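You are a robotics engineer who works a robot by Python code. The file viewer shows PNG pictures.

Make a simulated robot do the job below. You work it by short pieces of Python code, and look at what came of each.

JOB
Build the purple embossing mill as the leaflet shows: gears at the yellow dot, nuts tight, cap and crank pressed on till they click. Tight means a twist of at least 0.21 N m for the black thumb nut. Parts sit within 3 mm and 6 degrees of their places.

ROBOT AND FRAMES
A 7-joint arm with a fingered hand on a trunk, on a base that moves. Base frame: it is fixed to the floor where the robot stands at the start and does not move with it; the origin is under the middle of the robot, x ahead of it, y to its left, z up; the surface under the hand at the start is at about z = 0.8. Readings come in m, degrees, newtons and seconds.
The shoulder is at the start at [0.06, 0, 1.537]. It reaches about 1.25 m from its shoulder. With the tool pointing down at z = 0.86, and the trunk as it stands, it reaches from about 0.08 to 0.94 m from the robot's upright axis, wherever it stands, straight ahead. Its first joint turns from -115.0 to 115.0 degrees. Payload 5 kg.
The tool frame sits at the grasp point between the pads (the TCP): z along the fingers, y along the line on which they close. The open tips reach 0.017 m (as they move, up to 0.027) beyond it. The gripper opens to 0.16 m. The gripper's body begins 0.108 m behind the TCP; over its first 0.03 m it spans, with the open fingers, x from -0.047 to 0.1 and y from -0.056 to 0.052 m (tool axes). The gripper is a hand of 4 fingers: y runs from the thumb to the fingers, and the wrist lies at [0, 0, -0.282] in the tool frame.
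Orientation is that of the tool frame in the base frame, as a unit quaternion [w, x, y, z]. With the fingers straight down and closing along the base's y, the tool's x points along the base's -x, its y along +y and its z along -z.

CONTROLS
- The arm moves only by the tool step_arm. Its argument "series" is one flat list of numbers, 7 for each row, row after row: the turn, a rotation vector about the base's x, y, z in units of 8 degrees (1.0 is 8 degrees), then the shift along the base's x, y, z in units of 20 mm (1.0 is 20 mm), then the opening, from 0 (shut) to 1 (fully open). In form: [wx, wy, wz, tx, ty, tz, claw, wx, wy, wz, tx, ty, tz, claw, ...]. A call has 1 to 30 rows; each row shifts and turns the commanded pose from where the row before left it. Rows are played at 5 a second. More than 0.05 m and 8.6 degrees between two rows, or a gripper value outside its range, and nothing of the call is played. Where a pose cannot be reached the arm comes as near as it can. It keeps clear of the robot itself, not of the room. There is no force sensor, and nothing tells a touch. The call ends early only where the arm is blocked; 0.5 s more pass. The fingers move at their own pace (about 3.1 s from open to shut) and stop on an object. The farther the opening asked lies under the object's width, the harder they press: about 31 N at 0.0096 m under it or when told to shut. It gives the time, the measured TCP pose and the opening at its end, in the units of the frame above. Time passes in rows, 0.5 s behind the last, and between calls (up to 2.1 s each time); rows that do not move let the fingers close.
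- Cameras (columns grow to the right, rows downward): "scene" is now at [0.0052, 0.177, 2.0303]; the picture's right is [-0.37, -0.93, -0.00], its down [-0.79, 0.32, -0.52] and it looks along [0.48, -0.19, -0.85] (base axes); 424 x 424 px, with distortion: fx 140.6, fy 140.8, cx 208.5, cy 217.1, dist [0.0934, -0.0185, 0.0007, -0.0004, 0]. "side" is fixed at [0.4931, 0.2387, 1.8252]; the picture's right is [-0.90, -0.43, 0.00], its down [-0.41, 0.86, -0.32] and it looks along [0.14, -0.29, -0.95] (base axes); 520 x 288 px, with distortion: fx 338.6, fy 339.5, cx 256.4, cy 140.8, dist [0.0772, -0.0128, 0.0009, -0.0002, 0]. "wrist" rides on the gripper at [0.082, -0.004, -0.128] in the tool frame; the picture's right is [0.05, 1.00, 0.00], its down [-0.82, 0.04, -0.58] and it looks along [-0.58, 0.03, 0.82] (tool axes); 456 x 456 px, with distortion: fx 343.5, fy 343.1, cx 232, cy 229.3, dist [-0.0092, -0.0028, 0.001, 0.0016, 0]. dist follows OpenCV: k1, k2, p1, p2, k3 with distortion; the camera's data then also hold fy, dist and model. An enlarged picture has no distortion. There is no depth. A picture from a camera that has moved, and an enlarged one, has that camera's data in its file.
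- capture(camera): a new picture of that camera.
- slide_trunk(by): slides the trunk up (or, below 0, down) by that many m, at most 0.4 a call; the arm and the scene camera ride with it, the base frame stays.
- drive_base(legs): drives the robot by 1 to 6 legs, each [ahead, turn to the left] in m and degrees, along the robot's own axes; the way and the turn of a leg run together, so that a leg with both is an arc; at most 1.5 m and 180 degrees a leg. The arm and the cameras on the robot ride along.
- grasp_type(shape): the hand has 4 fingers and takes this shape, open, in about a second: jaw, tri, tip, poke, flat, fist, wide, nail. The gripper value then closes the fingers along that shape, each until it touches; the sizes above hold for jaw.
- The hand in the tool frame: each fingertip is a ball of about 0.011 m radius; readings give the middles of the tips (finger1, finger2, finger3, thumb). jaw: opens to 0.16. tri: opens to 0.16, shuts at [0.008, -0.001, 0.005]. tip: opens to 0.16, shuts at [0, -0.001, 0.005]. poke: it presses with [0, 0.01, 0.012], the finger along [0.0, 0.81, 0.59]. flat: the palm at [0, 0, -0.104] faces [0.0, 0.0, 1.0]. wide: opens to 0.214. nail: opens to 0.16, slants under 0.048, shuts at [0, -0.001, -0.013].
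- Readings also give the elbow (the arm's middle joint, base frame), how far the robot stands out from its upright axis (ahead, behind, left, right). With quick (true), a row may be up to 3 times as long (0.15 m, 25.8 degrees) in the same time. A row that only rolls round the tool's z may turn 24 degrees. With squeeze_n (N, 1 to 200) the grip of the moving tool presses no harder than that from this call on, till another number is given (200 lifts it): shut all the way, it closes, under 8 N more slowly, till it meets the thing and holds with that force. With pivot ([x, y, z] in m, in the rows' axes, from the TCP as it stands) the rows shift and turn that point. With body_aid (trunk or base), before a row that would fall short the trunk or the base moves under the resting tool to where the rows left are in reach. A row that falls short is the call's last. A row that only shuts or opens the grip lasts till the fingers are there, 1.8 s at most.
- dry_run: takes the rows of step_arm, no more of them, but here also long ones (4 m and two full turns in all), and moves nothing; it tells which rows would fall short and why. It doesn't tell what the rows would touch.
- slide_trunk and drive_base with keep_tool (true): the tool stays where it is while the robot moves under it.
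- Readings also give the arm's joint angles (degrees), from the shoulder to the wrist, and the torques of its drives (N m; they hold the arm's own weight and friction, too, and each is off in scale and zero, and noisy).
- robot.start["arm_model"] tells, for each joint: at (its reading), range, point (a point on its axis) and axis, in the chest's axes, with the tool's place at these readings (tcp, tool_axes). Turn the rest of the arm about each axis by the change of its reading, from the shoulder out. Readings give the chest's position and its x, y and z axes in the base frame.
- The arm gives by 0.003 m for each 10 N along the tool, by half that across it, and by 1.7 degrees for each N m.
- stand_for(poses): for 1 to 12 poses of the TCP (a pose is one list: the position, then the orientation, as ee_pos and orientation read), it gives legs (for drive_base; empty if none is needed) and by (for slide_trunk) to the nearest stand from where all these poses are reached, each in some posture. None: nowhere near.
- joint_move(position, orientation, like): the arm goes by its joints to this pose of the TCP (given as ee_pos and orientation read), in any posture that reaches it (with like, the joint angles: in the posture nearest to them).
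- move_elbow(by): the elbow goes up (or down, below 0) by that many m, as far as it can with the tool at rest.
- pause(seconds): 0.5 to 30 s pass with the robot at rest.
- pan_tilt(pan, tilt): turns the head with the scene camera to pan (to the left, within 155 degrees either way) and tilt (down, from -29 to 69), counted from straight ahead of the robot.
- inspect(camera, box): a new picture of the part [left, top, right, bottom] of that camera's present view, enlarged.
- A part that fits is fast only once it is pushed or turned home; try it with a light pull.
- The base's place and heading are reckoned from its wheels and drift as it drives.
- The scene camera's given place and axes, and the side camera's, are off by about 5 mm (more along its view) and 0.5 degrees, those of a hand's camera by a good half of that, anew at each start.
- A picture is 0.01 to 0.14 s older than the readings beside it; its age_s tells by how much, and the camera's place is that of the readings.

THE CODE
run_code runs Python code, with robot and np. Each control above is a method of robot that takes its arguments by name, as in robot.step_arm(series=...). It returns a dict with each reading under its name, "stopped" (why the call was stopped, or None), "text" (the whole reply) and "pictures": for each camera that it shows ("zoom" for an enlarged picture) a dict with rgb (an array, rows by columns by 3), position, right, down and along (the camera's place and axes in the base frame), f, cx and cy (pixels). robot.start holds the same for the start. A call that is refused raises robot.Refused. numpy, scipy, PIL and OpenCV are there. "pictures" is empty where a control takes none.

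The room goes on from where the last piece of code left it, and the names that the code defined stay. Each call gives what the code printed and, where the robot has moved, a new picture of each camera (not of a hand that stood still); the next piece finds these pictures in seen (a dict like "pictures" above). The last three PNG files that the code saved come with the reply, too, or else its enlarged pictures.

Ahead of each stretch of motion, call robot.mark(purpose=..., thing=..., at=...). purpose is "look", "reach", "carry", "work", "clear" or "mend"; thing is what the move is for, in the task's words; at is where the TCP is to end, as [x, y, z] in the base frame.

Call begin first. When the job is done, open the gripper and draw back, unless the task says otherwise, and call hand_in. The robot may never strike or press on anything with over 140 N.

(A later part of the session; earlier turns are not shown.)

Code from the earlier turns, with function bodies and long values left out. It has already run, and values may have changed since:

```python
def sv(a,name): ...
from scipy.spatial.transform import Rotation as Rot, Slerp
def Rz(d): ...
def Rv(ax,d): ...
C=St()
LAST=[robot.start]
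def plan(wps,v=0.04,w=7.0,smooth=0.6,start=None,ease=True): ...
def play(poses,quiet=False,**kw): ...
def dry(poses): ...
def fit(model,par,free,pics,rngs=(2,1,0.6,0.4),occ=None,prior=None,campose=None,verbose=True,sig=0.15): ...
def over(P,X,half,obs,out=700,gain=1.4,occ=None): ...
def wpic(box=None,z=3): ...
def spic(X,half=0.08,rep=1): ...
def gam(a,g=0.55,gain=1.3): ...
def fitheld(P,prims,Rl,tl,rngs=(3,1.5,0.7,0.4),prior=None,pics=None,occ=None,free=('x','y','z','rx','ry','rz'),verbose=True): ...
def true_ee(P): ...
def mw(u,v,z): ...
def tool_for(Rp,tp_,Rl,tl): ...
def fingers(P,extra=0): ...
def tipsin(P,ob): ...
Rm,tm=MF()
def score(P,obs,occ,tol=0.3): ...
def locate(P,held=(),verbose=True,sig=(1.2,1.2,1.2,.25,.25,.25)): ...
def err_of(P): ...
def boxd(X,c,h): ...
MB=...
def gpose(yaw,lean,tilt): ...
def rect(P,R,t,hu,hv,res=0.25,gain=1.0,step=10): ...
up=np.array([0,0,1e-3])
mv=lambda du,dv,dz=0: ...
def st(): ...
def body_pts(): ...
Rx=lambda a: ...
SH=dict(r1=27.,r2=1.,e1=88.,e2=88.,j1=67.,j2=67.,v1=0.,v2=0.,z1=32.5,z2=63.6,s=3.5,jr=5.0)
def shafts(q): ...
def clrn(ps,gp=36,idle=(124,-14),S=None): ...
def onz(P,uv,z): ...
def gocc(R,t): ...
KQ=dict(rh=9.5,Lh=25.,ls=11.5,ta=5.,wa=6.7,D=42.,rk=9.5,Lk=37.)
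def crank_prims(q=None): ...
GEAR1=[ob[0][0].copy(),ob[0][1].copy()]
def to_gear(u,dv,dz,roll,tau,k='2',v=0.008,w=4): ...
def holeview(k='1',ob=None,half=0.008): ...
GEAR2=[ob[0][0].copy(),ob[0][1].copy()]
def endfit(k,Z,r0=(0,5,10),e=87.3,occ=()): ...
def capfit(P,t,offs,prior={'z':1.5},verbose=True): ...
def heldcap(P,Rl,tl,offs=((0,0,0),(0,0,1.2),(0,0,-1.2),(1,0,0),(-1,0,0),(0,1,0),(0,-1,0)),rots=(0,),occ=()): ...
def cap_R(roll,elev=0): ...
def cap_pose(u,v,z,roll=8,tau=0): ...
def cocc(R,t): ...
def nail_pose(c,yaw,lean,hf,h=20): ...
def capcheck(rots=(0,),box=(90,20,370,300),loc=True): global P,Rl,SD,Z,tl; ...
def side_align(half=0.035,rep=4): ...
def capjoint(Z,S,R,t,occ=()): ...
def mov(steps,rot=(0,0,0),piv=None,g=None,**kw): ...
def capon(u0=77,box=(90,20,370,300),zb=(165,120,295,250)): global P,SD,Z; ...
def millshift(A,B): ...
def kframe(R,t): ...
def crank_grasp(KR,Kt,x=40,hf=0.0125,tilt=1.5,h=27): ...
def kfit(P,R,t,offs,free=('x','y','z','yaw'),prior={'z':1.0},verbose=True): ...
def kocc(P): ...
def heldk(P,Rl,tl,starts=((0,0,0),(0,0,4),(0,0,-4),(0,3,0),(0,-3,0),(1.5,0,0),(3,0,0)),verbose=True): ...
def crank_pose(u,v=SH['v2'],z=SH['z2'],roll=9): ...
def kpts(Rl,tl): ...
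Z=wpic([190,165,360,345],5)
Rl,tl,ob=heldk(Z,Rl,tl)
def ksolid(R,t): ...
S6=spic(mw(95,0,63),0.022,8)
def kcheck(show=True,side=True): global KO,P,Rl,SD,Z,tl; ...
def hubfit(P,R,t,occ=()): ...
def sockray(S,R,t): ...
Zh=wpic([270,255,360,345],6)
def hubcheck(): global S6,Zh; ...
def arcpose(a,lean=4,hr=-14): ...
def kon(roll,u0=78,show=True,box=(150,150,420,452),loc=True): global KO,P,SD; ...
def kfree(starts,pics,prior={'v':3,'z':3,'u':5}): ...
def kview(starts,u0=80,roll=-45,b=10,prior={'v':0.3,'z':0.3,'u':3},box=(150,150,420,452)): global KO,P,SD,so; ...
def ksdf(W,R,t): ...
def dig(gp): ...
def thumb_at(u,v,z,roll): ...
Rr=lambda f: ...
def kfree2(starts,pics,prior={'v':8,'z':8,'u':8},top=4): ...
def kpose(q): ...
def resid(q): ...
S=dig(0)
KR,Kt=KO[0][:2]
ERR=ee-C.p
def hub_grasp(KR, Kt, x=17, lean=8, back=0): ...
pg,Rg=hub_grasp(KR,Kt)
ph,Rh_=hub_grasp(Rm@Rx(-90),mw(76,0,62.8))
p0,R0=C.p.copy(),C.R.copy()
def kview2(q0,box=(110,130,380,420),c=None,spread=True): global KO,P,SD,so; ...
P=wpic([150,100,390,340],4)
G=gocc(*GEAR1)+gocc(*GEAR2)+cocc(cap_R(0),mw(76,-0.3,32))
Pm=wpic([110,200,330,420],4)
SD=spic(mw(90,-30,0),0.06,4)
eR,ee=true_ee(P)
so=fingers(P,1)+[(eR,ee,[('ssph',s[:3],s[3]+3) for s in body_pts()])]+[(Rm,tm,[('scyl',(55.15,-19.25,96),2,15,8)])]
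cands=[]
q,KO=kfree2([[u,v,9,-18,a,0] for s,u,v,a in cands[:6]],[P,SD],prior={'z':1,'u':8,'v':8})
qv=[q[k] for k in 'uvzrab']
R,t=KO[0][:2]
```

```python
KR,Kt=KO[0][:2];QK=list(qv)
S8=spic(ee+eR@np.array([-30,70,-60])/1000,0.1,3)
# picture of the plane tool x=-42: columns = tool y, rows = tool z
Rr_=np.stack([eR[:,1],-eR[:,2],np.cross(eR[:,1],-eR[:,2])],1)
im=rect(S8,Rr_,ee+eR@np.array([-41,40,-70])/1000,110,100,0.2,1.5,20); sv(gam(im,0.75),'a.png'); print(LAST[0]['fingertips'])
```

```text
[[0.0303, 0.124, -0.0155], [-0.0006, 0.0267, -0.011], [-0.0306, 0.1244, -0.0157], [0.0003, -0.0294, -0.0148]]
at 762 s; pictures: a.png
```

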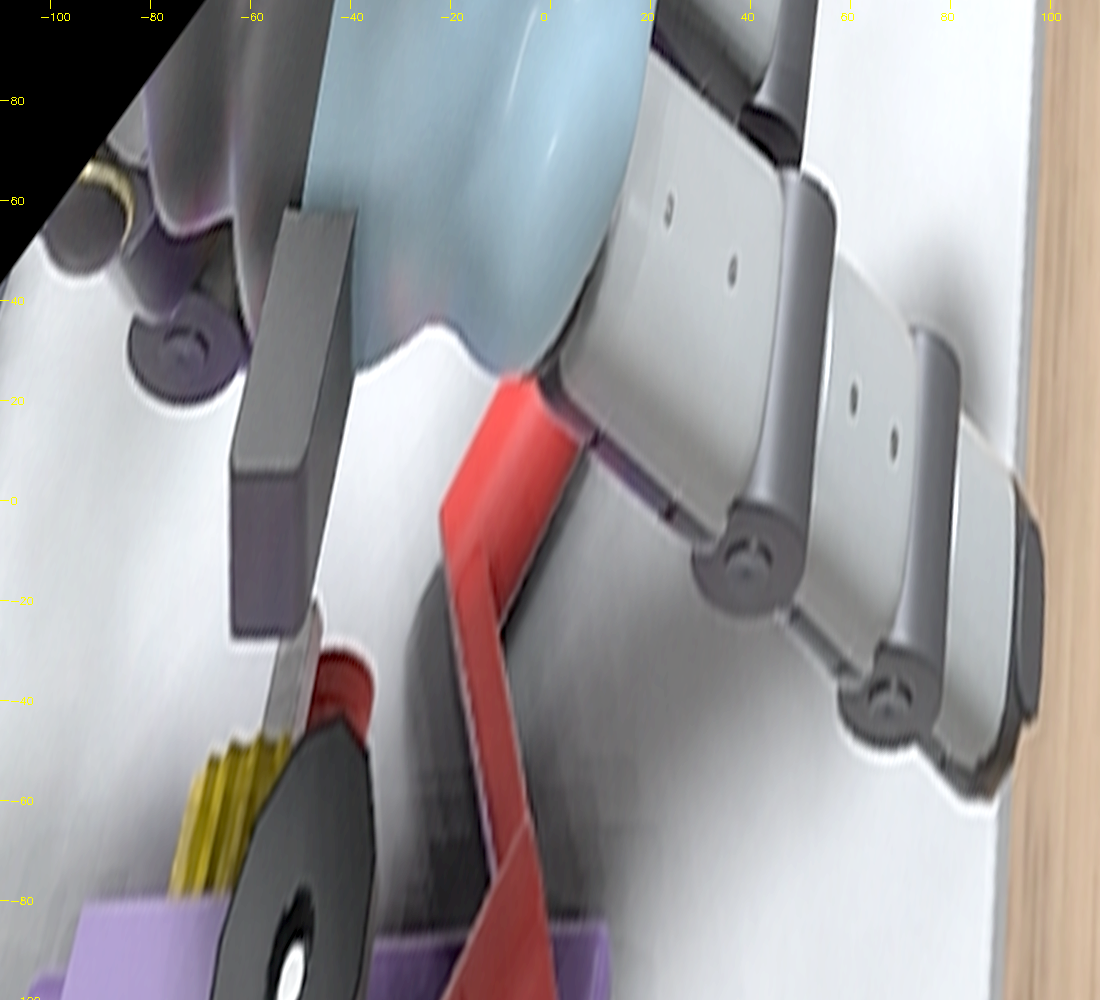

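```python
def hand2(gp,curl=0.):
    S=[tuple(s) for s in dig(gp)]
    D=dig(gp)
    for k,s in((8,1),(18,-1)):
        S+=[(*(D[k,:3]*(1-f)+np.array([0,s*42,-106])*f),15) for f in(0.25,0.5,0.75,1)]
    a=np.radians(14.6*curl);Q=np.array([[np.cos(a),-np.sin(a)],[np.sin(a),np.cos(a)]])
    for x in(30,-30):
        for f in np.linspace(0,1,9):
            yz=np.array([40,-104])*(1-f)+np.array([124,-15])*f;yz=np.array([40,-115])+Q@(yz-[40,-115]);S.append((x,*yz,14-2*f))
    return np.vstack([np.array(S),body_pts()])
MB2=[b for b in MB if b[0][2]!=96]
def mdist(p,R,S):
    X=(Rm.T@(p+(R@S[:,:3].T).T/1000-tm).T).T*1000
    D=[boxd(X,*b)-S[:,3] for b in MB2]+[np.hypot(np.maximum(np.hypot(X[:,0]-55.15,X[:,1]+19.25)-14,0),np.maximum(np.abs(X[:,2]-96)-7,0))-S[:,3]]
    D=np.array(D);i,j=np.unravel_index(D.argmin(),D.shape);return round(float(D.min()),1),(MB2[i][0] if i<len(MB2) else 'nut'),tuple(np.round(S[j,:3]).astype(int).tolist())
def hgrasp(KR,Kt,x,yaw,lean,tilt=1.5,hf=12.5):
    R=gpose(80.25+yaw,lean,tilt);c=Kt+KR@np.array([x,KQ['D'],0])/1000
    f=np.array([0,23,-12.]);mid=R@np.array([0,-0.9,-11.5])/1000
    return np.r_[c[:2]-mid[:2],0.7983+hf/1000-(R@f)[2]/1000],R
for yaw in(-10,-15,-20,-25,-30):
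  for lean in(0,4,8):
    p,R=hgrasp(KR,Kt,38,yaw,lean);print(yaw,lean,mdist(p,R,hand2(32)),mdist(p,R,hand2(16,1)))
print()
for mo,a in(((75,-46),-20),((75,-46),-30),((75,-44),-10),((74,-45),-45)):
    R2,t2=kpose([*mo,9,-18,a,0]);p,R=hgrasp(R2,t2,36.5,a,3);print(mo,a,np.round(Rm.T@(p-tm)*1000),mdist(p,R,hand2(26)),mdist(p,R,hand2(12,1)))
```

```text
-10 0 (6.9, 'nut', (-27, 0, -128)) (6.9, 'nut', (-27, 0, -128))
-10 4 (15.0, 'nut', (-27, 0, -128)) (15.0, 'nut', (-27, 0, -128))
-10 8 (19.0, (0, 0, -7), (0, 32, -15)) (19.9, (0, 0, -7), (0, 30, -18))
-15 0 (7.5, 'nut', (-27, 0, -128)) (7.5, 'nut', (-27, 0, -128))
-15 4 (15.4, (0, 0, -7), (0, 38, -18)) (15.5, 'nut', (-27, 0, -128))
-15 8 (15.9, (0, 0, -7), (0, 38, -18)) (17.0, (0, 0, -7), (0, 35, -22))
-20 0 (8.4, 'nut', (-27, 0, -128)) (8.4, 'nut', (-27, 0, -128))
-20 4 (12.2, (0, 0, -7), (0, 38, -18)) (13.5, (0, 0, -7), (0, 35, -22))
-20 8 (12.6, (0, 0, -7), (0, 38, -18)) (14.1, (0, 0, -7), (0, 35, -22))
-25 0 (5.7, 'nut', (-27, 32, -128)) (5.7, 'nut', (-27, 32, -128))
-25 4 (9.0, (0, 0, -7), (0, 38, -18)) (10.8, (0, 0, -7), (0, 35, -22))
-25 8 (9.5, (0, 0, -7), (0, 38, -18)) (11.4, (0, 0, -7), (0, 35, -22))
-30 0 (3.0, 'nut', (-27, 32, -128)) (3.0, 'nut', (-27, 32, -128))
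-30 4 (5.9, (0, 0, -7), (0, 43, -22)) (7.9, (0, 0, -7), (0, 40, -25))
-30 8 (6.4, (0, 0, -7), (0, 38, -18)) (8.6, (0, 0, -7), (0, 40, -25))

(75, -46) -20 [123. -19. -14.] (12.6, 'nut', (-27, 32, -128)) (12.6, 'nut', (-27, 32, -128))
(75, -46) -30 [127. -28. -14.] (13.3, (0, 0, -7), (0, 45, -25)) (14.5, 'nut', (-30, 37, -104))
(75, -44) -10 [118.  -9. -14.] (9.4, 'nut', (-27, 32, -128)) (9.4, 'nut', (-27, 32, -128))
(74, -45) -45 [129. -41. -14.] (6.0, (0, -38.2, 45), (-30, 82, -60)) (7.2, (0, -38.2, 45), (-30, 67, -51))
at 762 s; pictures: none, as the robot has not moved
```

```python
def mall(p,R,S,n=3):
    X=(Rm.T@(p+(R@S[:,:3].T).T/1000-tm).T).T*1000
    D=np.array([boxd(X,*b)-S[:,3] for b in MB2]+[np.hypot(np.maximum(np.hypot(X[:,0]-55.15,X[:,1]+19.25)-14,0),np.maximum(np.abs(X[:,2]-96)-7,0))-S[:,3]])
    nm=[b[0] for b in MB2]+['nut'];o=np.argsort(D.min(1))[:n]
    return [(round(float(D[i].min()),1),nm[i],tuple(np.round(S[D[i].argmin(),:3]).astype(int).tolist())) for i in o]
for yaw in(-33,-37,-41,-45):
  for lean in(4,7):
    p,R=hgrasp(KR,Kt,37,yaw,lean);print(yaw,lean,mall(p,R,hand2(26)));print('      curled',mall(p,R,hand2(13,1)))
    S=dig(26);print('      crank',np.round(ksdf(p+(R@S[:,:3].T).T/1000,KR,Kt)-S[:,3],1)[[0,2,4,5,6,10]])
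```

```text
-33 4 [(4.0, (0, 0, -7), (0, 40, -22)), (7.8, (0, -38.2, 45), (-30, 82, -60)), (8.0, 'nut', (-30, 40, -104))]
      curled [(4.3, (0, -38.2, 45), (-30, 67, -51)), (6.2, (0, 0, -7), (0, 38, -25)), (7.3, 'nut', (-30, 37, -104))]
      crank [ 4.7  8.4 10.1 11.3 14.8  3.2]
-33 7 [(4.4, (0, 0, -7), (0, 40, -22)), (10.2, (0, -38.2, 45), (-30, 82, -60)), (12.8, 'nut', (-30, 40, -104))]
      curled [(6.4, (0, -38.2, 45), (-30, 67, -51)), (6.6, (0, 0, -7), (0, 38, -25)), (12.2, 'nut', (-30, 37, -104))]
      crank [ 4.7  8.8 10.8 12.4 16.1  3.2]
-37 4 [(2.0, (0, 0, -7), (0, 40, -22)), (2.0, (0, -38.2, 45), (-30, 82, -60)), (5.0, 'nut', (-30, 40, -104))]
      curled [(0.7, (0, -38.2, 45), (-30, 67, -51)), (4.5, (0, 0, -7), (0, 38, -25)), (4.6, 'nut', (-30, 37, -104))]
      crank [ 5.   6.   7.   8.  11.7  3.5]
-37 7 [(2.3, (0, 0, -7), (0, 40, -22)), (4.5, (0, -38.2, 45), (-30, 82, -60)), (9.9, 'nut', (-30, 40, -104))]
      curled [(2.5, (0, -38.2, 45), (-30, 67, -51)), (4.9, (0, 0, -7), (0, 38, -25)), (9.6, 'nut', (-30, 37, -104))]
      crank [ 5.   6.4  7.7  9.1 13.   3.5]
-41 4 [(-3.6, (0, -38.2, 45), (-30, 82, -60)), (0.4, (0, 0, -7), (0, 40, -22)), (2.1, 'nut', (-30, 40, -104))]
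      curled [(-1.8, (0, -38.2, 45), (-30, 67, -51)), (2.0, 'nut', (-30, 37, -104)), (3.1, (0, 0, -7), (0, 38, -25))]
      crank [3.2 3.6 3.9 4.7 8.7 3.7]
-41 7 [(-1.1, (0, -38.2, 45), (-30, 82, -60)), (0.6, (0, 0, -7), (0, 40, -22)), (7.1, 'nut', (-30, 40, -104))]
      curled [(-0.3, (0, -38.2, 45), (-30, 67, -51)), (3.4, (0, 0, -7), (0, 38, -25)), (7.0, 'nut', (-30, 37, -104))]
      crank [ 3.3  3.9  4.6  5.8 10.   3.7]
-45 4 [(-8.6, (0, -38.2, 45), (-30, 82, -60)), (-1.0, (0, 0, -7), (0, 40, -22)), (-0.6, 'nut', (-30, 40, -104))]
      curled [(-3.8, (0, -38.2, 45), (-30, 67, -51)), (-2.4, (0, 0, -7), (-30, 89, -10)), (-0.3, 'nut', (-30, 37, -104))]
      crank [1.5 1.1 0.7 1.4 5.9 3.8]
-45 7 [(-6.3, (0, -38.2, 45), (-30, 82, -60)), (-0.8, (0, 0, -7), (0, 40, -22)), (4.4, 'nut', (-30, 40, -104))]
      curled [(-2.5, (0, -38.2, 45), (-30, 67, -51)), (-2.1, (0, 0, -7), (-30, 89, -10)), (4.6, 'nut', (-30, 37, -104))]
      crank [1.5 1.5 1.4 2.5 7.  3.8]
at 762 s; pictures: none, as the robot has not moved
```

```python
ERR=mv(3.2,-0.3,-1.6)
pg,Rg=hgrasp(KR,Kt,37.5,-28,4);pg=pg-ERR
ps=plan([(pg+up*30+mv(1,2),gpose(80.25-22,4,1.5),0.2),(pg+up*12,Rg,0.19,0.014),(pg+up*3.5,Rg,0.18,0.006)],v=0.02,w=6)
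for p,R,g in ps:
    S=dig(30);print(np.round(Rm.T@(p-tm)*1000,1),mdist(p+ERR,R,hand2(30)),'crank %.1f'%(ksdf(p+ERR+(R@S[:,:3].T).T/1000,KR,Kt)-S[:,3]).min())
robot.mark(purpose='mend',thing='red crank (draw it out from the mill to where it can be gripped square)',at=[float(x) for x in pg])
play(ps,quiet=True);st();print(LAST[0]['fingertips'])
def kwrist(R,t,starts=((0,0,0),(1.5,0,0),(-1.5,0,0),(0,1.5,0),(0,-1.5,0)),box=(170,150,370,350),prior={'z':1.0,'rx':3,'ry':2},show=True):
    global Z
    Z=wpic(list(box),5);oc=kocc(Z);res=[]
    m=lambda q:[(Rz(q['yaw'])@R@Rot.from_rotvec([q['rx'],q['ry'],0],degrees=True).as_matrix(),np.array([q['x'],q['y'],q['z']])/1000,crank_prims())]
    for d in starts:
        c=t*1000+Rm@np.array(d,float);q=dict(x=c[0],y=c[1],z=c[2],yaw=0,rx=0,ry=0)
        q=fit(m,q,list(q),[Z],rngs=(2.5,1.5,0.8,0.5,0.3),occ=oc,prior=prior,verbose=False);res.append((score(Z,m(q),oc),m(q)))
    res.sort(key=lambda a:-a[0]);o=res[0][1];a=Rm.T@o[0][0]
    print([round(r[0]) for r in res],'mouth',np.round(Rm.T@(o[0][1]-tm)*1000,1),'yaw pitch roll',np.round(Rot.from_matrix(a).as_euler('ZYX',degrees=True),1))
    eR,ee=true_ee(Z);h=[eR.T@(o[0][1]+o[0][0]@np.array(x)/1000-ee)*1000 for x in((37,44.9,0),(24.7,0,0))];print('handle(37) in tool',np.round(h[0],1),'hub end',np.round(h[1],1));tipsin(Z,o)
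    if show:sv(gam(over(Z,o[0][1]+o[0][0]@[0.027,0.025,0],0.05,o,900,1.3,occ=oc),0.8),'a.png')
    return o
o=kwrist(KR,Kt-mv(1.5,0,-0.8))
```

```text
[114.7 -15.8  44. ] (19.3, (77, 0, 63.6), (0, -28, -14)) crank 35.9
[115.  -18.5  37. ] (20.4, (83.5, -0.3, 32), (0, -28, -14)) crank 30.0
[115.4 -21.3  29.5] (22.0, (83.5, -0.3, 32), (0, -28, -14)) crank 24.2
[115.8 -24.1  21.7] (24.7, 'nut', (-30, 40, -104)) crank 19.0
[115.7 -26.3  11.9] (18.0, 'nut', (-30, 40, -104)) crank 13.1
[115.2 -27.5   1.2] (13.1, 'nut', (-30, 40, -104)) crank 9.1
[115.1 -27.8  -5.5] (10.1, (0, 0, -7), (0, 36, -18)) crank 6.6
[115.1 -27.8  -8.4] (8.7, (0, 0, -7), (0, 36, -18)) crank 5.5
[115.1 -27.8  -8.8] (8.5, (0, 0, -7), (0, 36, -18)) crank 5.4
t 764.0 cmd [115.1 -27.8  -8.8] err [ 2.2 -0.6 -2.7] rot [ 0.2 -0.1 -0.3] gap 27.2 tau [0.37, -40.07, 6.41, -4.8, 0.06, -0.07, 0.29] None
[[0.0302, 0.1238, -0.0138], [0.0003, 0.0243, -0.0125], [-0.0297, 0.1249, -0.0153], [0.0001, -0.0269, -0.0139]]
[105, 105, 105, 105, 105] mouth [ 62.8 -29.2  13.4] yaw pitch roll [-46.1   1.  -21.2]
handle(37) in tool [ 1.1 -0.9 -7.8] hub end [-24.1  35.7 -21.6]
tips in part frame [array([44.1, 20.5, -3.6]), array([28.5, 66. , 14. ])]
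at 764 s; pictures: scene, wrist, side, a.png
```

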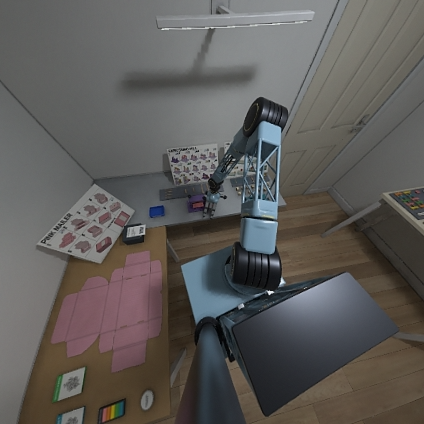

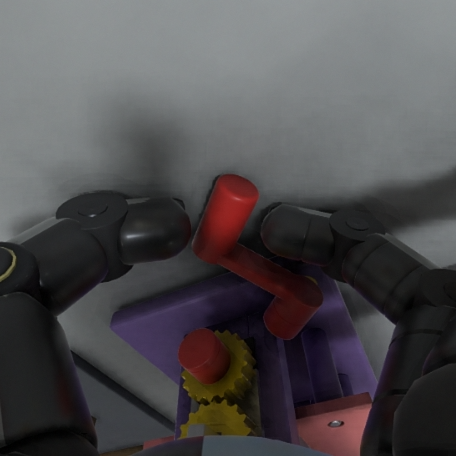

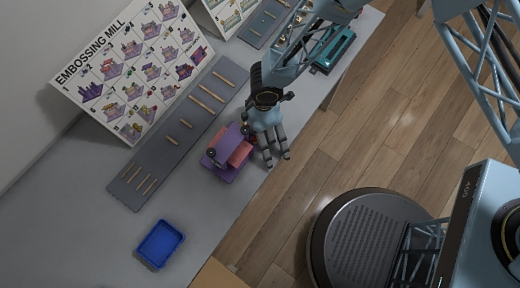

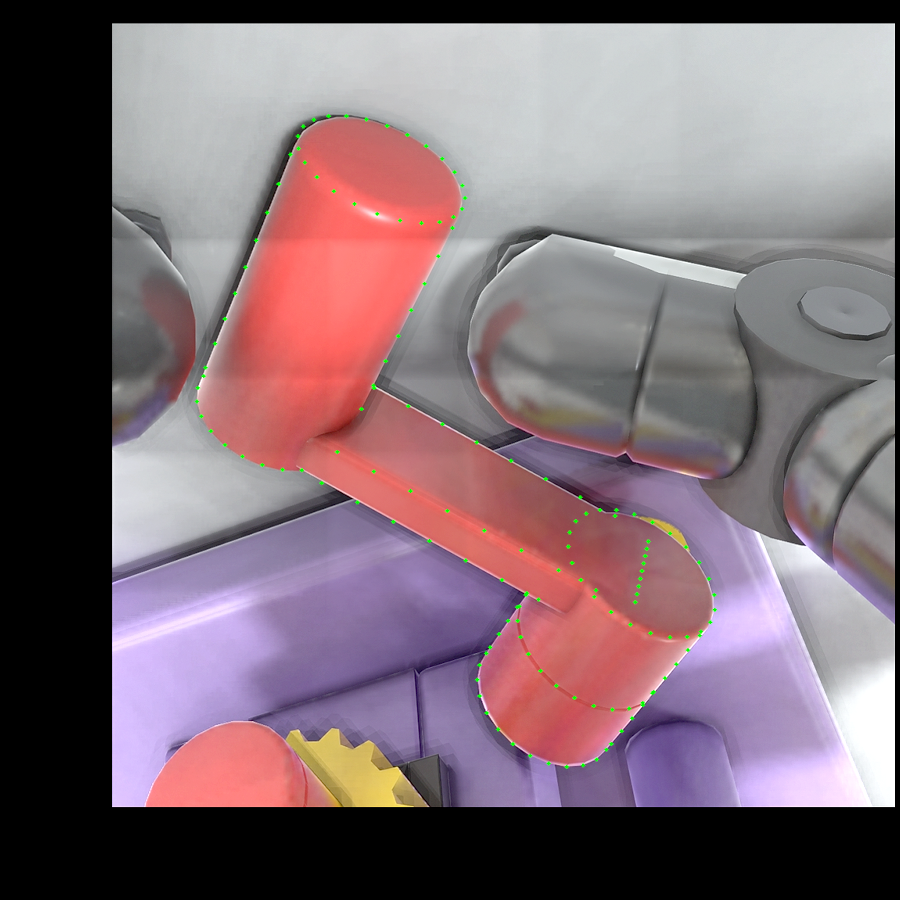

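```python
p0,R0=C.p.copy(),C.R.copy();d=R0@np.array([1.2,0,0])/1000;d[2]=0
play([(p0+d-up*1.0,R0,0.17),(p0+d-up*1.7,R0,0.16),(p0+d-up*1.8,R0,0.07),(p0+d-up*1.75,R0,0.07),(p0+d-up*1.7,R0,0.07),(p0+d+up*0.6,R0,0.07)],quiet=True,squeeze_n=8);st();print(LAST[0]['fingertips'])
o=kwrist(*o[0][:2],starts=((0,0,0),(0,0,1.5),(1.5,0,0),(0,-1.5,0)),prior={'z':2,'rx':4,'ry':3})
```

```text
t 766.4 cmd [116.1 -28.4  -8.2] err [ 1.6 -1.  -1.2] rot [ 0.4  0.5 -0.2] gap 11.9 tau [1.34, -37.48, 5.02, -7.43, -0.29, -0.78, 0.2] None
[[0.0302, 0.1088, -0.0032], [0.0004, 0.0155, -0.0128], [-0.0299, 0.1038, 0.0005], [-0.0001, -0.0204, -0.0142]]
[47, 47, 45, 38] mouth [ 65.  -32.3  17.9] yaw pitch roll [-40.4  -2.9 -31.8]
handle(37) in tool [-0.8 -1.2 -6.7] hub end [-23.6  34.1 -26.9]
tips in part frame [array([42.4, 28.2, -2.9]), array([34.4, 57.7, 15.9])]
at 766 s; pictures: scene, wrist, side, a.png
```

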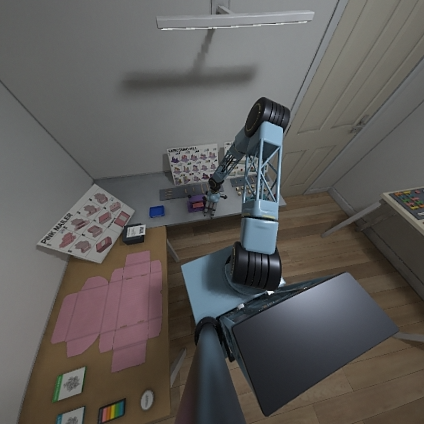

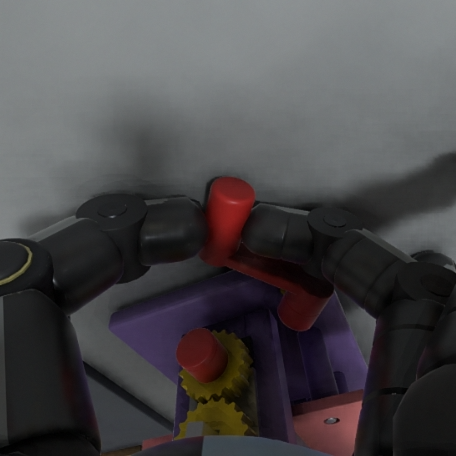

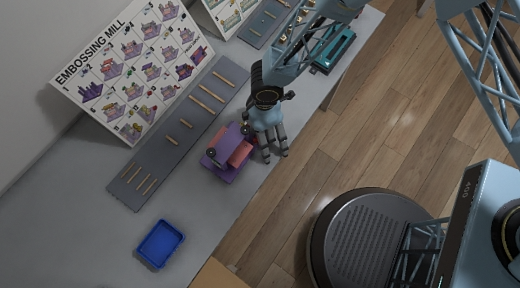

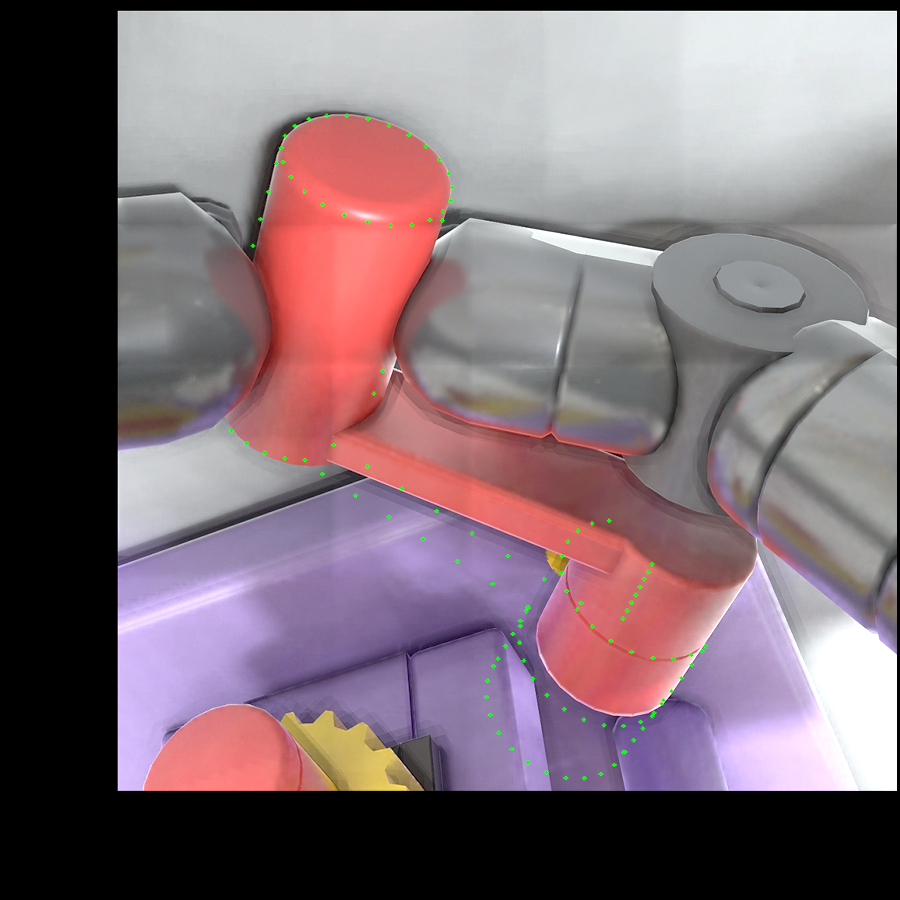

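```python
def kin(yaws,rolls,hp=(0,-1,-8.5),x=37,box=(170,150,370,350),show=True,pitches=(-4,)):
    """crank in or between the tips: starts from its yaw and roll in the hand"""
    global Z,Rl,tl
    Z=wpic(list(box),5);oc=kocc(Z);res=[];F=np.diag([1,-1,-1.])
    for a in yaws:
      for r in rolls:
       for b in pitches:
        R0=F@Rz(a)@Rv([0,1,0],b)@Rx(r);t0=np.array(hp,float)-R0@[x,44.9,0]
        R_,t_,o=fitheld(Z,crank_prims(),R0,t0,rngs=(2.5,1.5,0.8,0.5,0.3),prior={'z':3,'rx':8,'ry':6,'rz':8},verbose=False,occ=oc);res.append((score(Z,o,oc),R_,t_,o))
    res.sort(key=lambda a:-a[0]);_,Rl,tl,o=res[0]
    print([round(r[0]) for r in res[:6]],'in hand yaw pitch roll',np.round(Rot.from_matrix(F@Rl).as_euler('ZYX',degrees=True),1),'in mill',np.round(Rot.from_matrix(Rm.T@o[0][0]).as_euler('ZYX',degrees=True),1),'mouth',np.round(Rm.T@(o[0][1]-tm)*1000,1))
    print('handle(37) in tool',np.round(tl+Rl@[37,44.9,0],1),'hub end',np.round(tl+Rl@[24.7,0,0],1));tipsin(Z,o)
    if show:sv(gam(over(Z,o[0][1]+o[0][0]@[0.027,0.025,0],0.05,o,900,1.3,occ=oc),0.8),'a.png')
    return o
o=kin((-12,-8,-4),(-24,-18,-12))
```

```text
[69, 69, 69, 69, 69, 69] in hand yaw pitch roll [ -9.8  -4.8 -16.2] in mill [-37.9  -1.1 -19. ] mouth [ 63.5 -39.2  11.1]
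handle(37) in tool [-0.4 -0.6 -7.8] hub end [-20.9  39.6 -19.3]
tips in part frame [array([41. , 28.5,  0.1]), array([34.5, 61.8, 11.8])]
at 766 s; pictures: a.png
```

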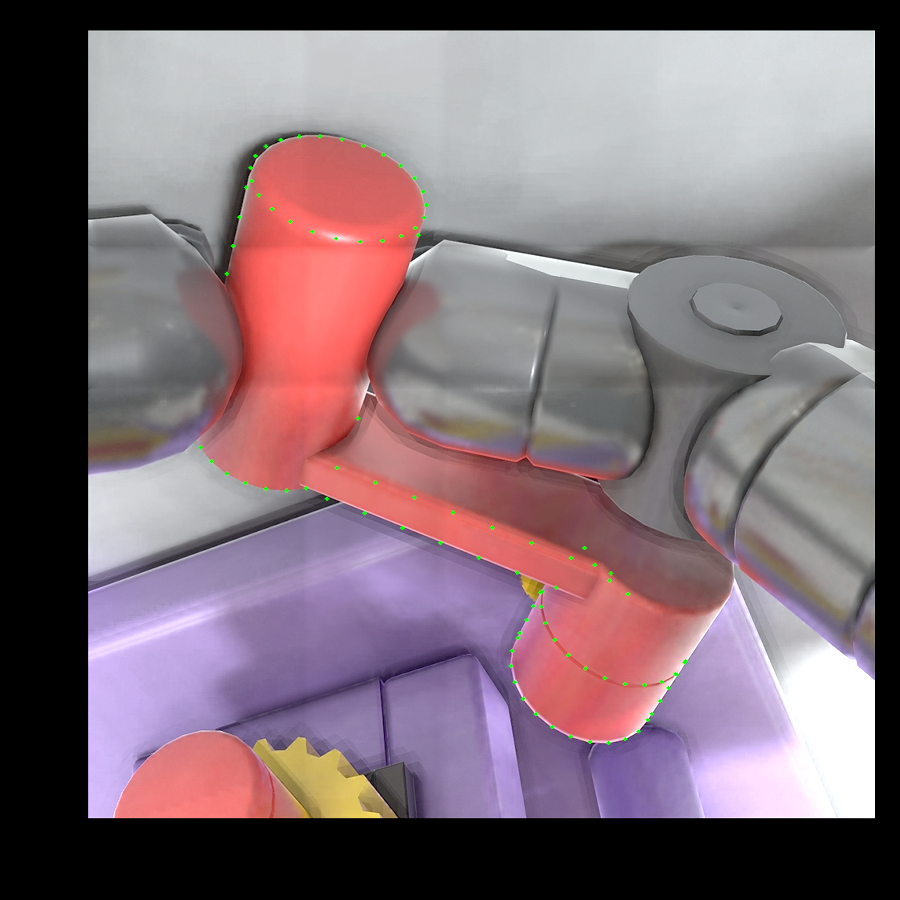

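```python
p0,R0=C.p.copy(),C.R.copy();piv=p0+R0@np.array([0,-1,-8])/1000
def turn(a,d,g): Q=Rz(a);return piv+Q@(p0-piv)+mv(*d),Q@R0,g
ps=[turn(3,(1,1,1.0),0.07),turn(9,(2.8,2.8,1.2),0.07),turn(13.5,(4,4,0.3),0.07),turn(14,(4,4,-1.0),0.07),turn(14,(4,4,-1.3),0.17),turn(13.5,(4,4,-0.8),0.17)]
print([mdist(p+mv(3,-1,-1.5),R,hand2(13,1))[0] for p,R,g in ps])
play(ps,quiet=True);st();print(LAST[0]['fingertips'])
o=kin((-12,-8,-4),(-18,-14))
```

```text
[15.0, 19.4, 21.3, 20.7, 20.6, 20.9]
t 769.1 cmd [120.3 -24.6  -9. ] err [ 1.9 -1.  -1. ] rot [ 0.2  0.1 -0.3] gap 26.4 tau [0.79, -38.91, 7.23, -4.85, 0.06, 0.01, 0.18] None
[[0.0302, 0.1243, -0.0139], [-0.0008, 0.0236, -0.0114], [-0.0296, 0.1249, -0.015], [-0.0003, -0.0268, -0.0132]]
[89, 89, 89, 89, 88, 61] in hand yaw pitch roll [ -8.8  -3.6 -15. ] in mill [-23.5   0.3 -17.2] mouth [ 70.6 -48.1   9.9]
handle(37) in tool [-1.3 -0.1 -7.1] hub end [-20.8  40.8 -18. ]
tips in part frame [array([41.4, 21.3, -2.2]), array([34.3, 68.9, 12.9])]
at 769 s; pictures: scene, wrist, side, a.png
```

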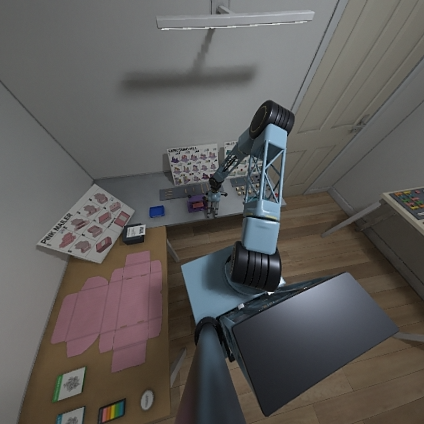

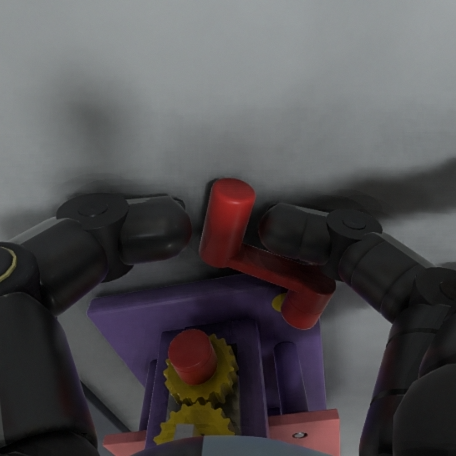

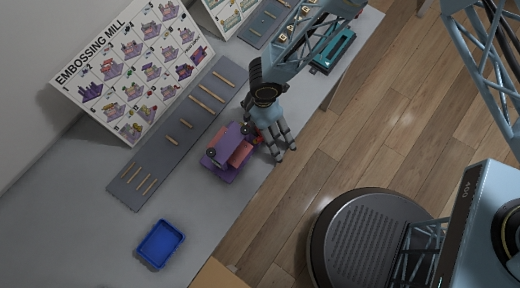

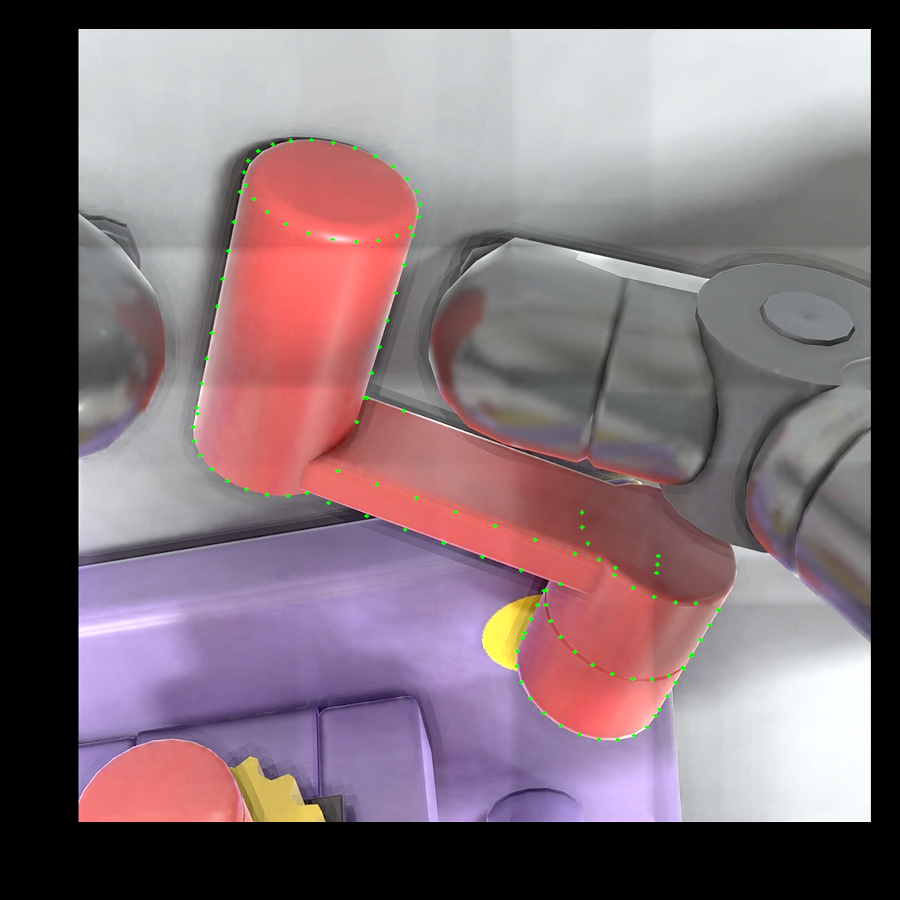

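```python
F=np.diag([1,-1,-1.]);p0,R0=C.p.copy(),C.R.copy();Kc,tc=R0@Rl,p0+R0@tl/1000
Rd=F@Rz(0.2)@Rv([0,1,0],-1.3)@Rx(-15.8);td=np.array([0,-0.9,-8.0])-Rd@[36.9,44.9,0]
R1=Kc@Rd.T;p1=tc-R1@td/1000;print(np.round(Rm.T@R1,3),np.round(Rm.T@(p1-p0)*1000,1),'hub end',np.round(td+Rd@[24.7,0,0],1))
print(mall(p1+mv(3,-1,-1.3),R1,hand2(26)),mall(p1+mv(3,-1,-1.3),R1,hand2(13,1)))
S=dig(26);print(np.round(ksdf(p1+(R1@S[:,:3].T).T/1000,Kc,tc)-S[:,3],1))
Sl=Slerp([0,1],Rot.from_matrix([R0,R1]))
play([(p0+(p1-p0)*f+up*h,Sl(f).as_matrix(),0.165) for f,h in((0.35,0.4),(0.75,0.6),(1,0.3),(1,0))],quiet=True);st();print(LAST[0]['fingertips'])
o=kin((-2,0,2),(-16,),pitches=(-1.5,))
```

```text
[[ 0.917 -0.398 -0.031]
 [-0.398 -0.917 -0.011]
 [-0.024  0.022 -0.999]] [-1.4 -0.4 -0.8] hub end [-12.3  42.3 -19.9]
[(11.0, 'nut', (-27, 32, -128)), (13.2, (0, 0, -7), (0, 40, -22)), (16.1, (0, 0, 84.1), (-30, 40, -104))] [(11.0, 'nut', (-27, 32, -128)), (14.9, (0, 0, -7), (0, 38, -25)), (15.1, (0, 0, 84.1), (-30, 37, -104))]
[ 1.2  0.9  0.6  0.2 -0.1  1.3  6.9 14.5 22.7  7.4  3.9  9.5 15.1 20.8 26.6 33.5 41.1 48.9 57.   6.9]
t 770.2 cmd [118.9 -25.   -9.7] err [ 3.1 -1.3 -1.5] rot [-0.   0.1 -0.5] gap 25.3 tau [0.01, -40.22, 5.74, -5.62, 0.18, 0.12, 0.3] None
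[[0.0302, 0.1243, -0.0139], [-0.0008, 0.0236, -0.0114], [-0.0296, 0.1249, -0.015], [0.0002, -0.0257, -0.014]]
[83, 83, 83] in hand yaw pitch roll [ -0.3  -1.5 -15.8] in mill [-24.2  -0.  -16.9] mouth [ 69.7 -48.    9.2]
handle(37) in tool [-0.5 -1.4 -8.2] hub end [-13.4  41.7 -20.1]
tips in part frame [array([36.9, 19.9, -3.7]), array([37.8, 66.7, 12.2])]
at 770 s; pictures: scene, wrist, side, a.png
```

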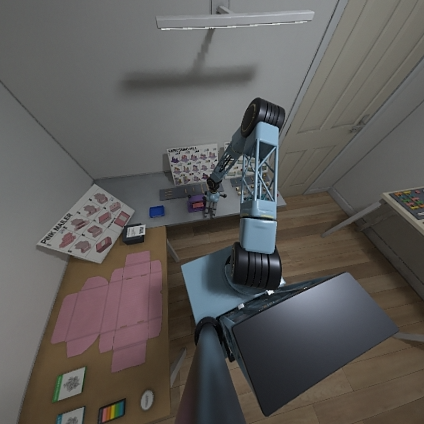

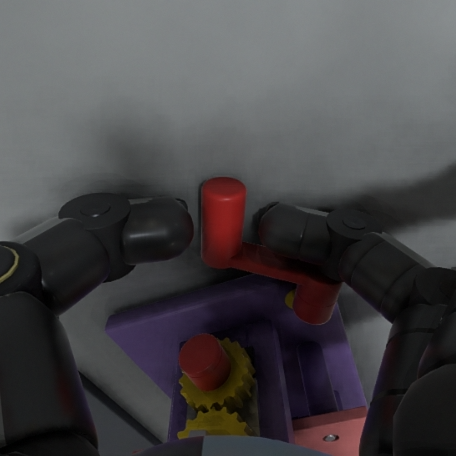

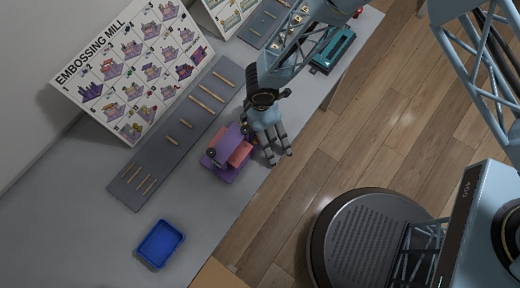

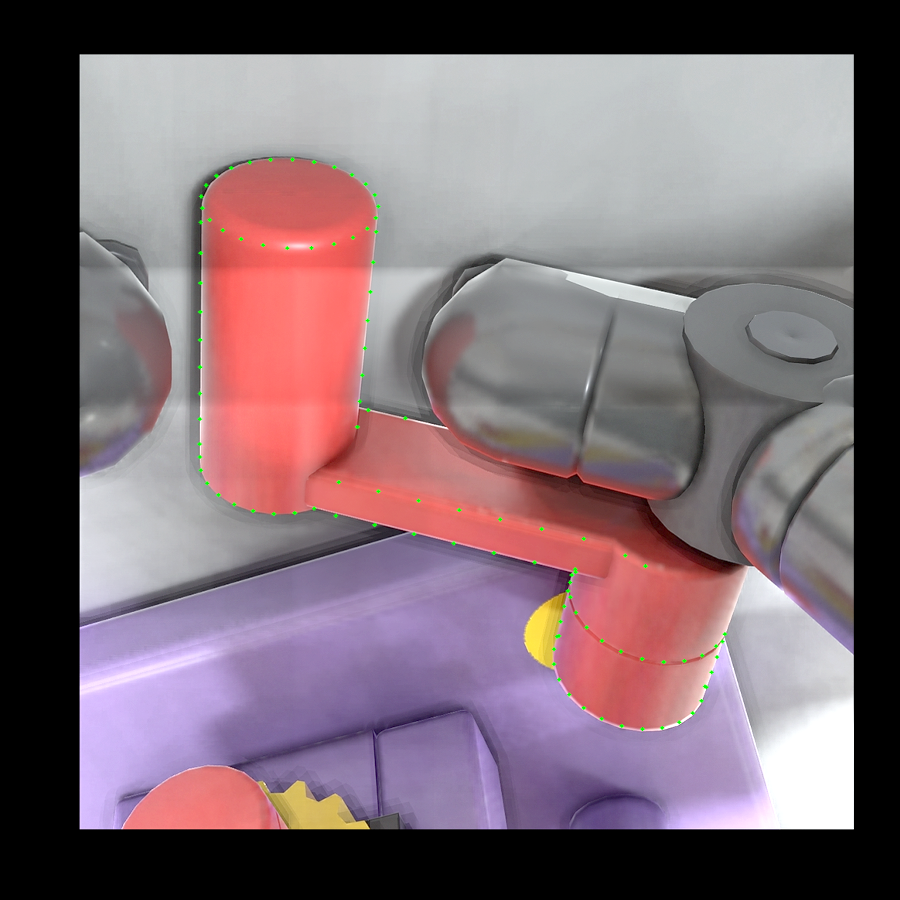

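```python
p0,R0=C.p.copy(),C.R.copy();d=R0@np.array([-1.1,0,0])/1000;d[2]=0
robot.mark(purpose='carry',thing='red crank',at=[float(x) for x in mw(113,44,60)])
out=R0[:,0]*[1,1,0]/1000
ps=[(p0+d-up*0.5,R0,0.165),(p0+d-up*0.9,R0,0.15)]+[(p0+d-up*(0.9-0.05*i),R0,0.0) for i in(1,2,3)]+[(p0+d+up*h+out*e,R0,0) for h,e in((1.5,0),(6,0.5),(13,2.5),(20,6),(24,8))]
play(ps,quiet=True,squeeze_n=8);st();print(LAST[0]['fingertips'])
o=kin((-2,0,2),(-16,-12),hp=(0,-1,-10),pitches=(-2,))
```

```text
t 773.0 cmd [125.2 -27.8  14.3] err [ 2.  -2.4 -2.4] rot [-0.1 -0.  -0.3] gap 10.5 tau [1.82, -38.18, 5.92, -5.88, 0.16, 0.22, 0.23] None
[[0.0298, 0.1027, 0.002], [0.0007, 0.0147, -0.0115], [-0.0301, 0.1083, -0.001], [-0.0003, -0.0198, -0.0135]]
[60, 60, 60, 60, 60, 60] in hand yaw pitch roll [ -1.5  -2.3 -14.4] in mill [-25.2  -0.9 -15.6] mouth [ 77.8 -51.3  31.8]
handle(37) in tool [ 0.7 -1.4 -9. ] hub end [-13.1  41.7 -19.7]
tips in part frame [array([37.5, 28.7, -1.6]), array([35.7, 61.5,  9. ])]
at 773 s; pictures: scene, wrist, side, a.png
```

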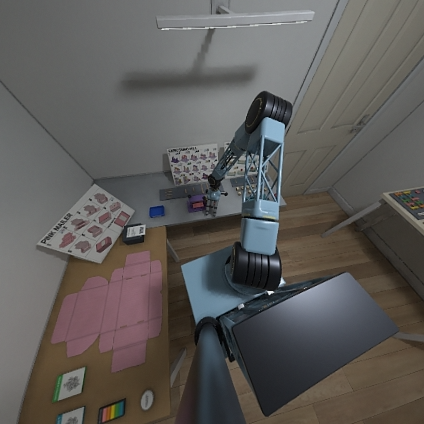

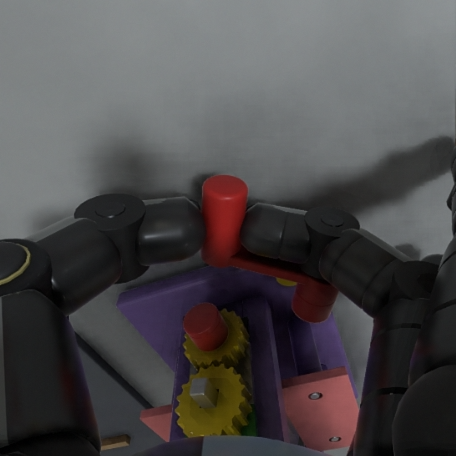

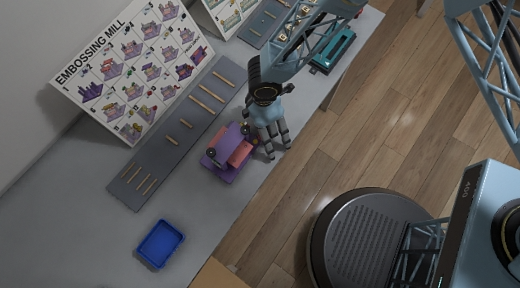

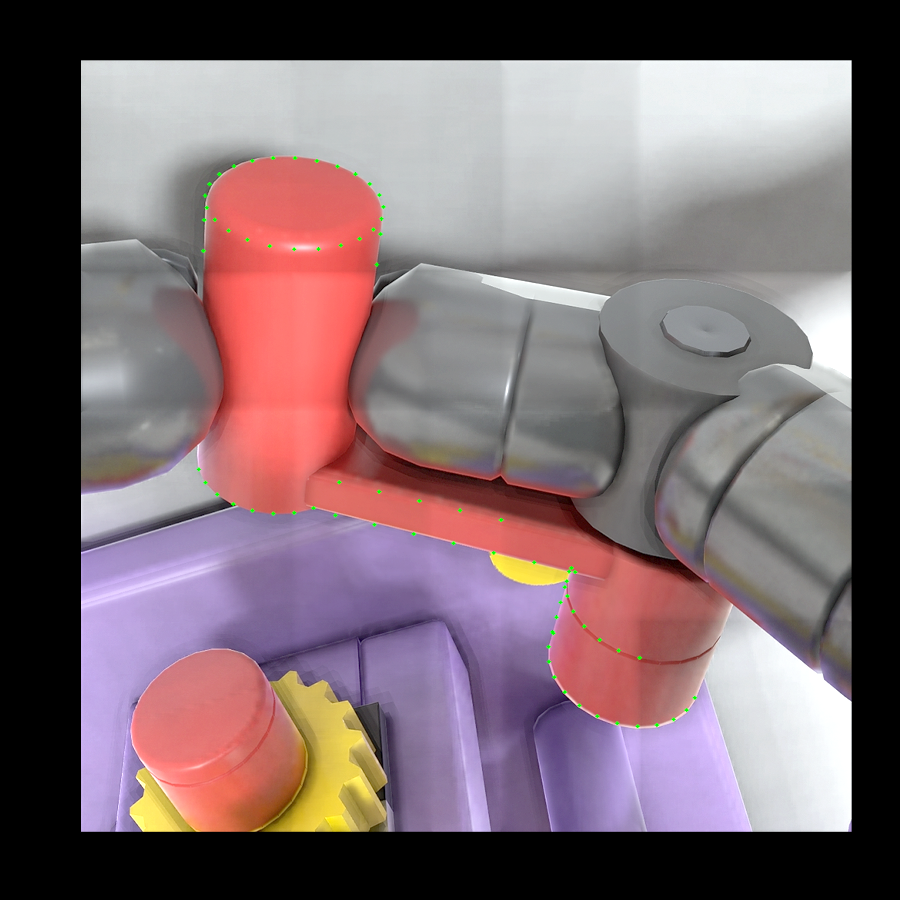

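```python
ERR=mv(4.0,0.2,-1.8)
def kp_cmd(u,v=-0.1,z=62.8,roll=5,yaw=0):
    p,R=tool_for(Rm@Rz(yaw)@Rx(roll),mw(u,v,z),Rl,tl);return p-ERR,R
pE,RE=kp_cmd(93)
ps=plan([(*kp_cmd(99,-38,46,-10,-17),0),(*kp_cmd(103,-10,60,0,-5),0),(*kp_cmd(98,-0.1,62.8),0,0.012),(pE,RE,0,0.005)],v=0.02,w=6)
Kp=np.array([(*(tl+Rl@np.array(q,float)),r) for q,r in [((0,6*np.cos(a),6*np.sin(a)),3) for a in np.arange(0,6.3,0.8)]+[((9,0,0),9),((16,0,0),9),((22,15,0),7),((22,30,0),7),((28,45,0),9)]])
for p,R,g in ps:print(np.round(Rm.T@(p-tm)*1000,1),mdist(p+ERR,R,hand2(11,1))[:2],'crank',mdist(p+ERR,R,Kp)[:2])
ph,Rh_=kp_cmd(73,yaw=-4);print(mall(ph+ERR,Rh_,hand2(11,1),4));print(mall(ph+ERR,Rh_,hand2(22,0),4));dry(ps)
```

```text
[130.8 -20.9  19.8] (24.0, 'nut') crank (25.2, (83.5, -0.3, 32))
[138.4  -9.3  28.6] (25.9, (0, 0, -7)) crank (23.0, (83.5, -0.3, 32))
[140.8   4.4  37.2] (21.1, (0, 0, -7)) crank (18.0, (83.5, -0.3, 32))
[139.8  18.8  45.3] (18.8, (0, 0, -7)) crank (14.3, (83.5, -0.3, 32))
[137.4  31.9  52.4] (20.5, (0, 0, -7)) crank (11.1, (77, 0, 63.6))
[132.6  41.2  57.1] (20.6, (0, 0, -7)) crank (8.3, (77, 0, 63.6))
[127.7  45.5  59.3] (18.8, (0, 0, -7)) crank (4.6, (77, 0, 63.6))
[125.3  46.1  59.5] (17.4, (0, 0, -7)) crank (2.3, (77, 0, 63.6))
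[124.9  46.1  59.5] (17.2, (0, 0, -7)) crank (2.0, (77, 0, 63.6))
[(1.8, 'nut', (-30, 59, -64)), (6.1, (0, 0, 84.1), (-30, 67, -51)), (7.8, (55.15, -19.25, 40), (-30, 67, -51)), (9.7, (71, 0, 63), (-30, 67, -51))]
[(9.4, 'nut', (-30, 61, -82)), (10.3, (77, 0, 63.6), (0, 43, -25)), (16.0, (0, 0, 84.1), (-30, 72, -71)), (19.7, (55.15, -19.25, 40), (-30, 82, -60))]
9 rows: every row is in reach
at 773 s; pictures: scene, wrist, side
```

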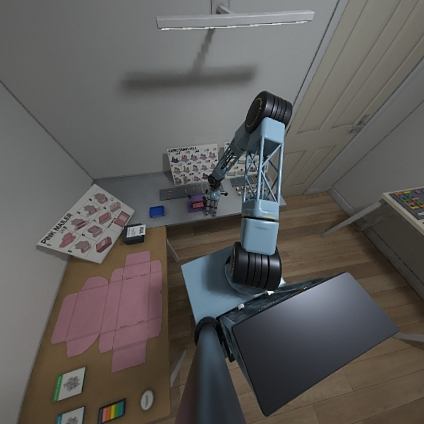

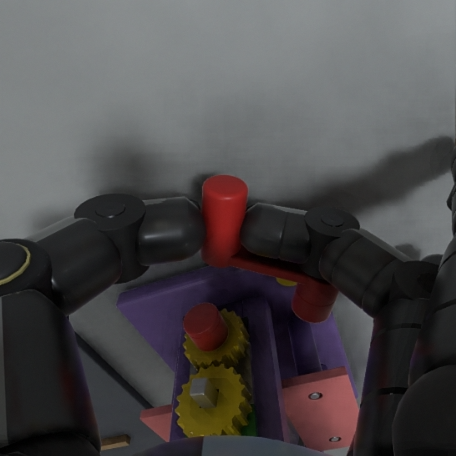

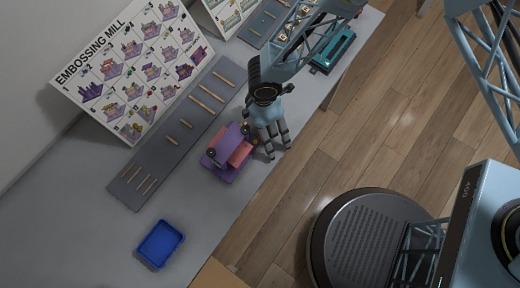

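```python
play(ps,quiet=True);st();print(LAST[0]['fingertips'])
def kcheck2():
    global P,SD,KO,Zh,S6,so
    e=Rot.from_matrix(F@Rl).as_euler('ZYX',degrees=True);hp=tl+Rl@[37,44.9,0]
    o=kin((e[0],e[0]+2),(e[2],e[2]-3,e[2]+3),hp=hp,pitches=(e[1],),show=False)
    P=wpic([150,230,420,452],4);G=gocc(*GEAR1)+gocc(*GEAR2)+cocc(cap_R(0),mw(76,-0.3,32))
    locate(P,ksolid(*o[0][:2])+G);Z.p,Z.R=P.p.copy(),P.R.copy();eR,ee=true_ee(P);R,t=eR@Rl,ee+eR@tl/1000;KO=[(R,t,crank_prims())]
    print('mouth',np.round(Rm.T@(t-tm)*1000,2),'yaw pitch roll',np.round(Rot.from_matrix(Rm.T@R).as_euler('ZYX',degrees=True),1),'arm err',err_of(P))
    Zh=wpic([270,280,365,375],6);Zh.p,Zh.R=P.p.copy(),P.R.copy();S6=spic(mw(92,0,63),0.03,8)
    H=hubfit(Zh,R,t);print('hub',np.round(Rm.T@(H[0][1]-tm)*1000,2))
    sh=[(Rm@Rx(6.3),mw(0,-0.25,62.63),[('box',(87.3-5.6,0,0),(5.6,3.46,3.46))])]
    sv(np.hstack([gam(over(Zh,mw(90,0,63),0.02,H+sh,750,1.3),0.8),gam(over(S6,mw(92,0,63),0.025,H+shafts(SH)[1:],750,1.4),0.75)]),'a.png');return H
H=kcheck2()
```

```text
t 775.2 cmd [124.9  46.1  59.5] err [ 1.1 -0.6 -1.5] rot [ 0.2 -0.3 -0.3] gap 10.5 tau [1.06, -37.87, -1.76, -6.6, 0.15, -0.28, 0.11] None
[[0.0298, 0.1027, 0.002], [0.0007, 0.0147, -0.0115], [-0.0301, 0.1083, -0.001], [-0.0003, -0.0198, -0.0135]]
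[59, 59, 59, 58, 58, 58] in hand yaw pitch roll [ -1.6  -2.2 -14.3] in mill [-0.4  0.6  5.2] mouth [90.  -0.4 62.4]
handle(37) in tool [ 0.7 -1.3 -8.8] hub end [-13.2  41.8 -19.4]
tips in part frame [array([37.5, 28.7, -1.4]), array([35.7, 61.6,  9.2])]
locate scores [276, 276, 250] TCP-read [-0.18 -3.16 -0.58] rot [ 0.04 -0.09 -0.1 ]
mouth [92.83 -0.21 62.44] yaw pitch roll [-0.5  0.6  5.3] arm err [ 4.25 -0.2  -2.07]
a=-0.06(0.06) b=-0.21(0.10) r=9.04(0.08) ls=11.50(0.40)
  wrist n=13 med=0.01mm
hub [92.69 -0.28 62.6 ]
at 775 s; pictures: scene, wrist, side, a.png
```

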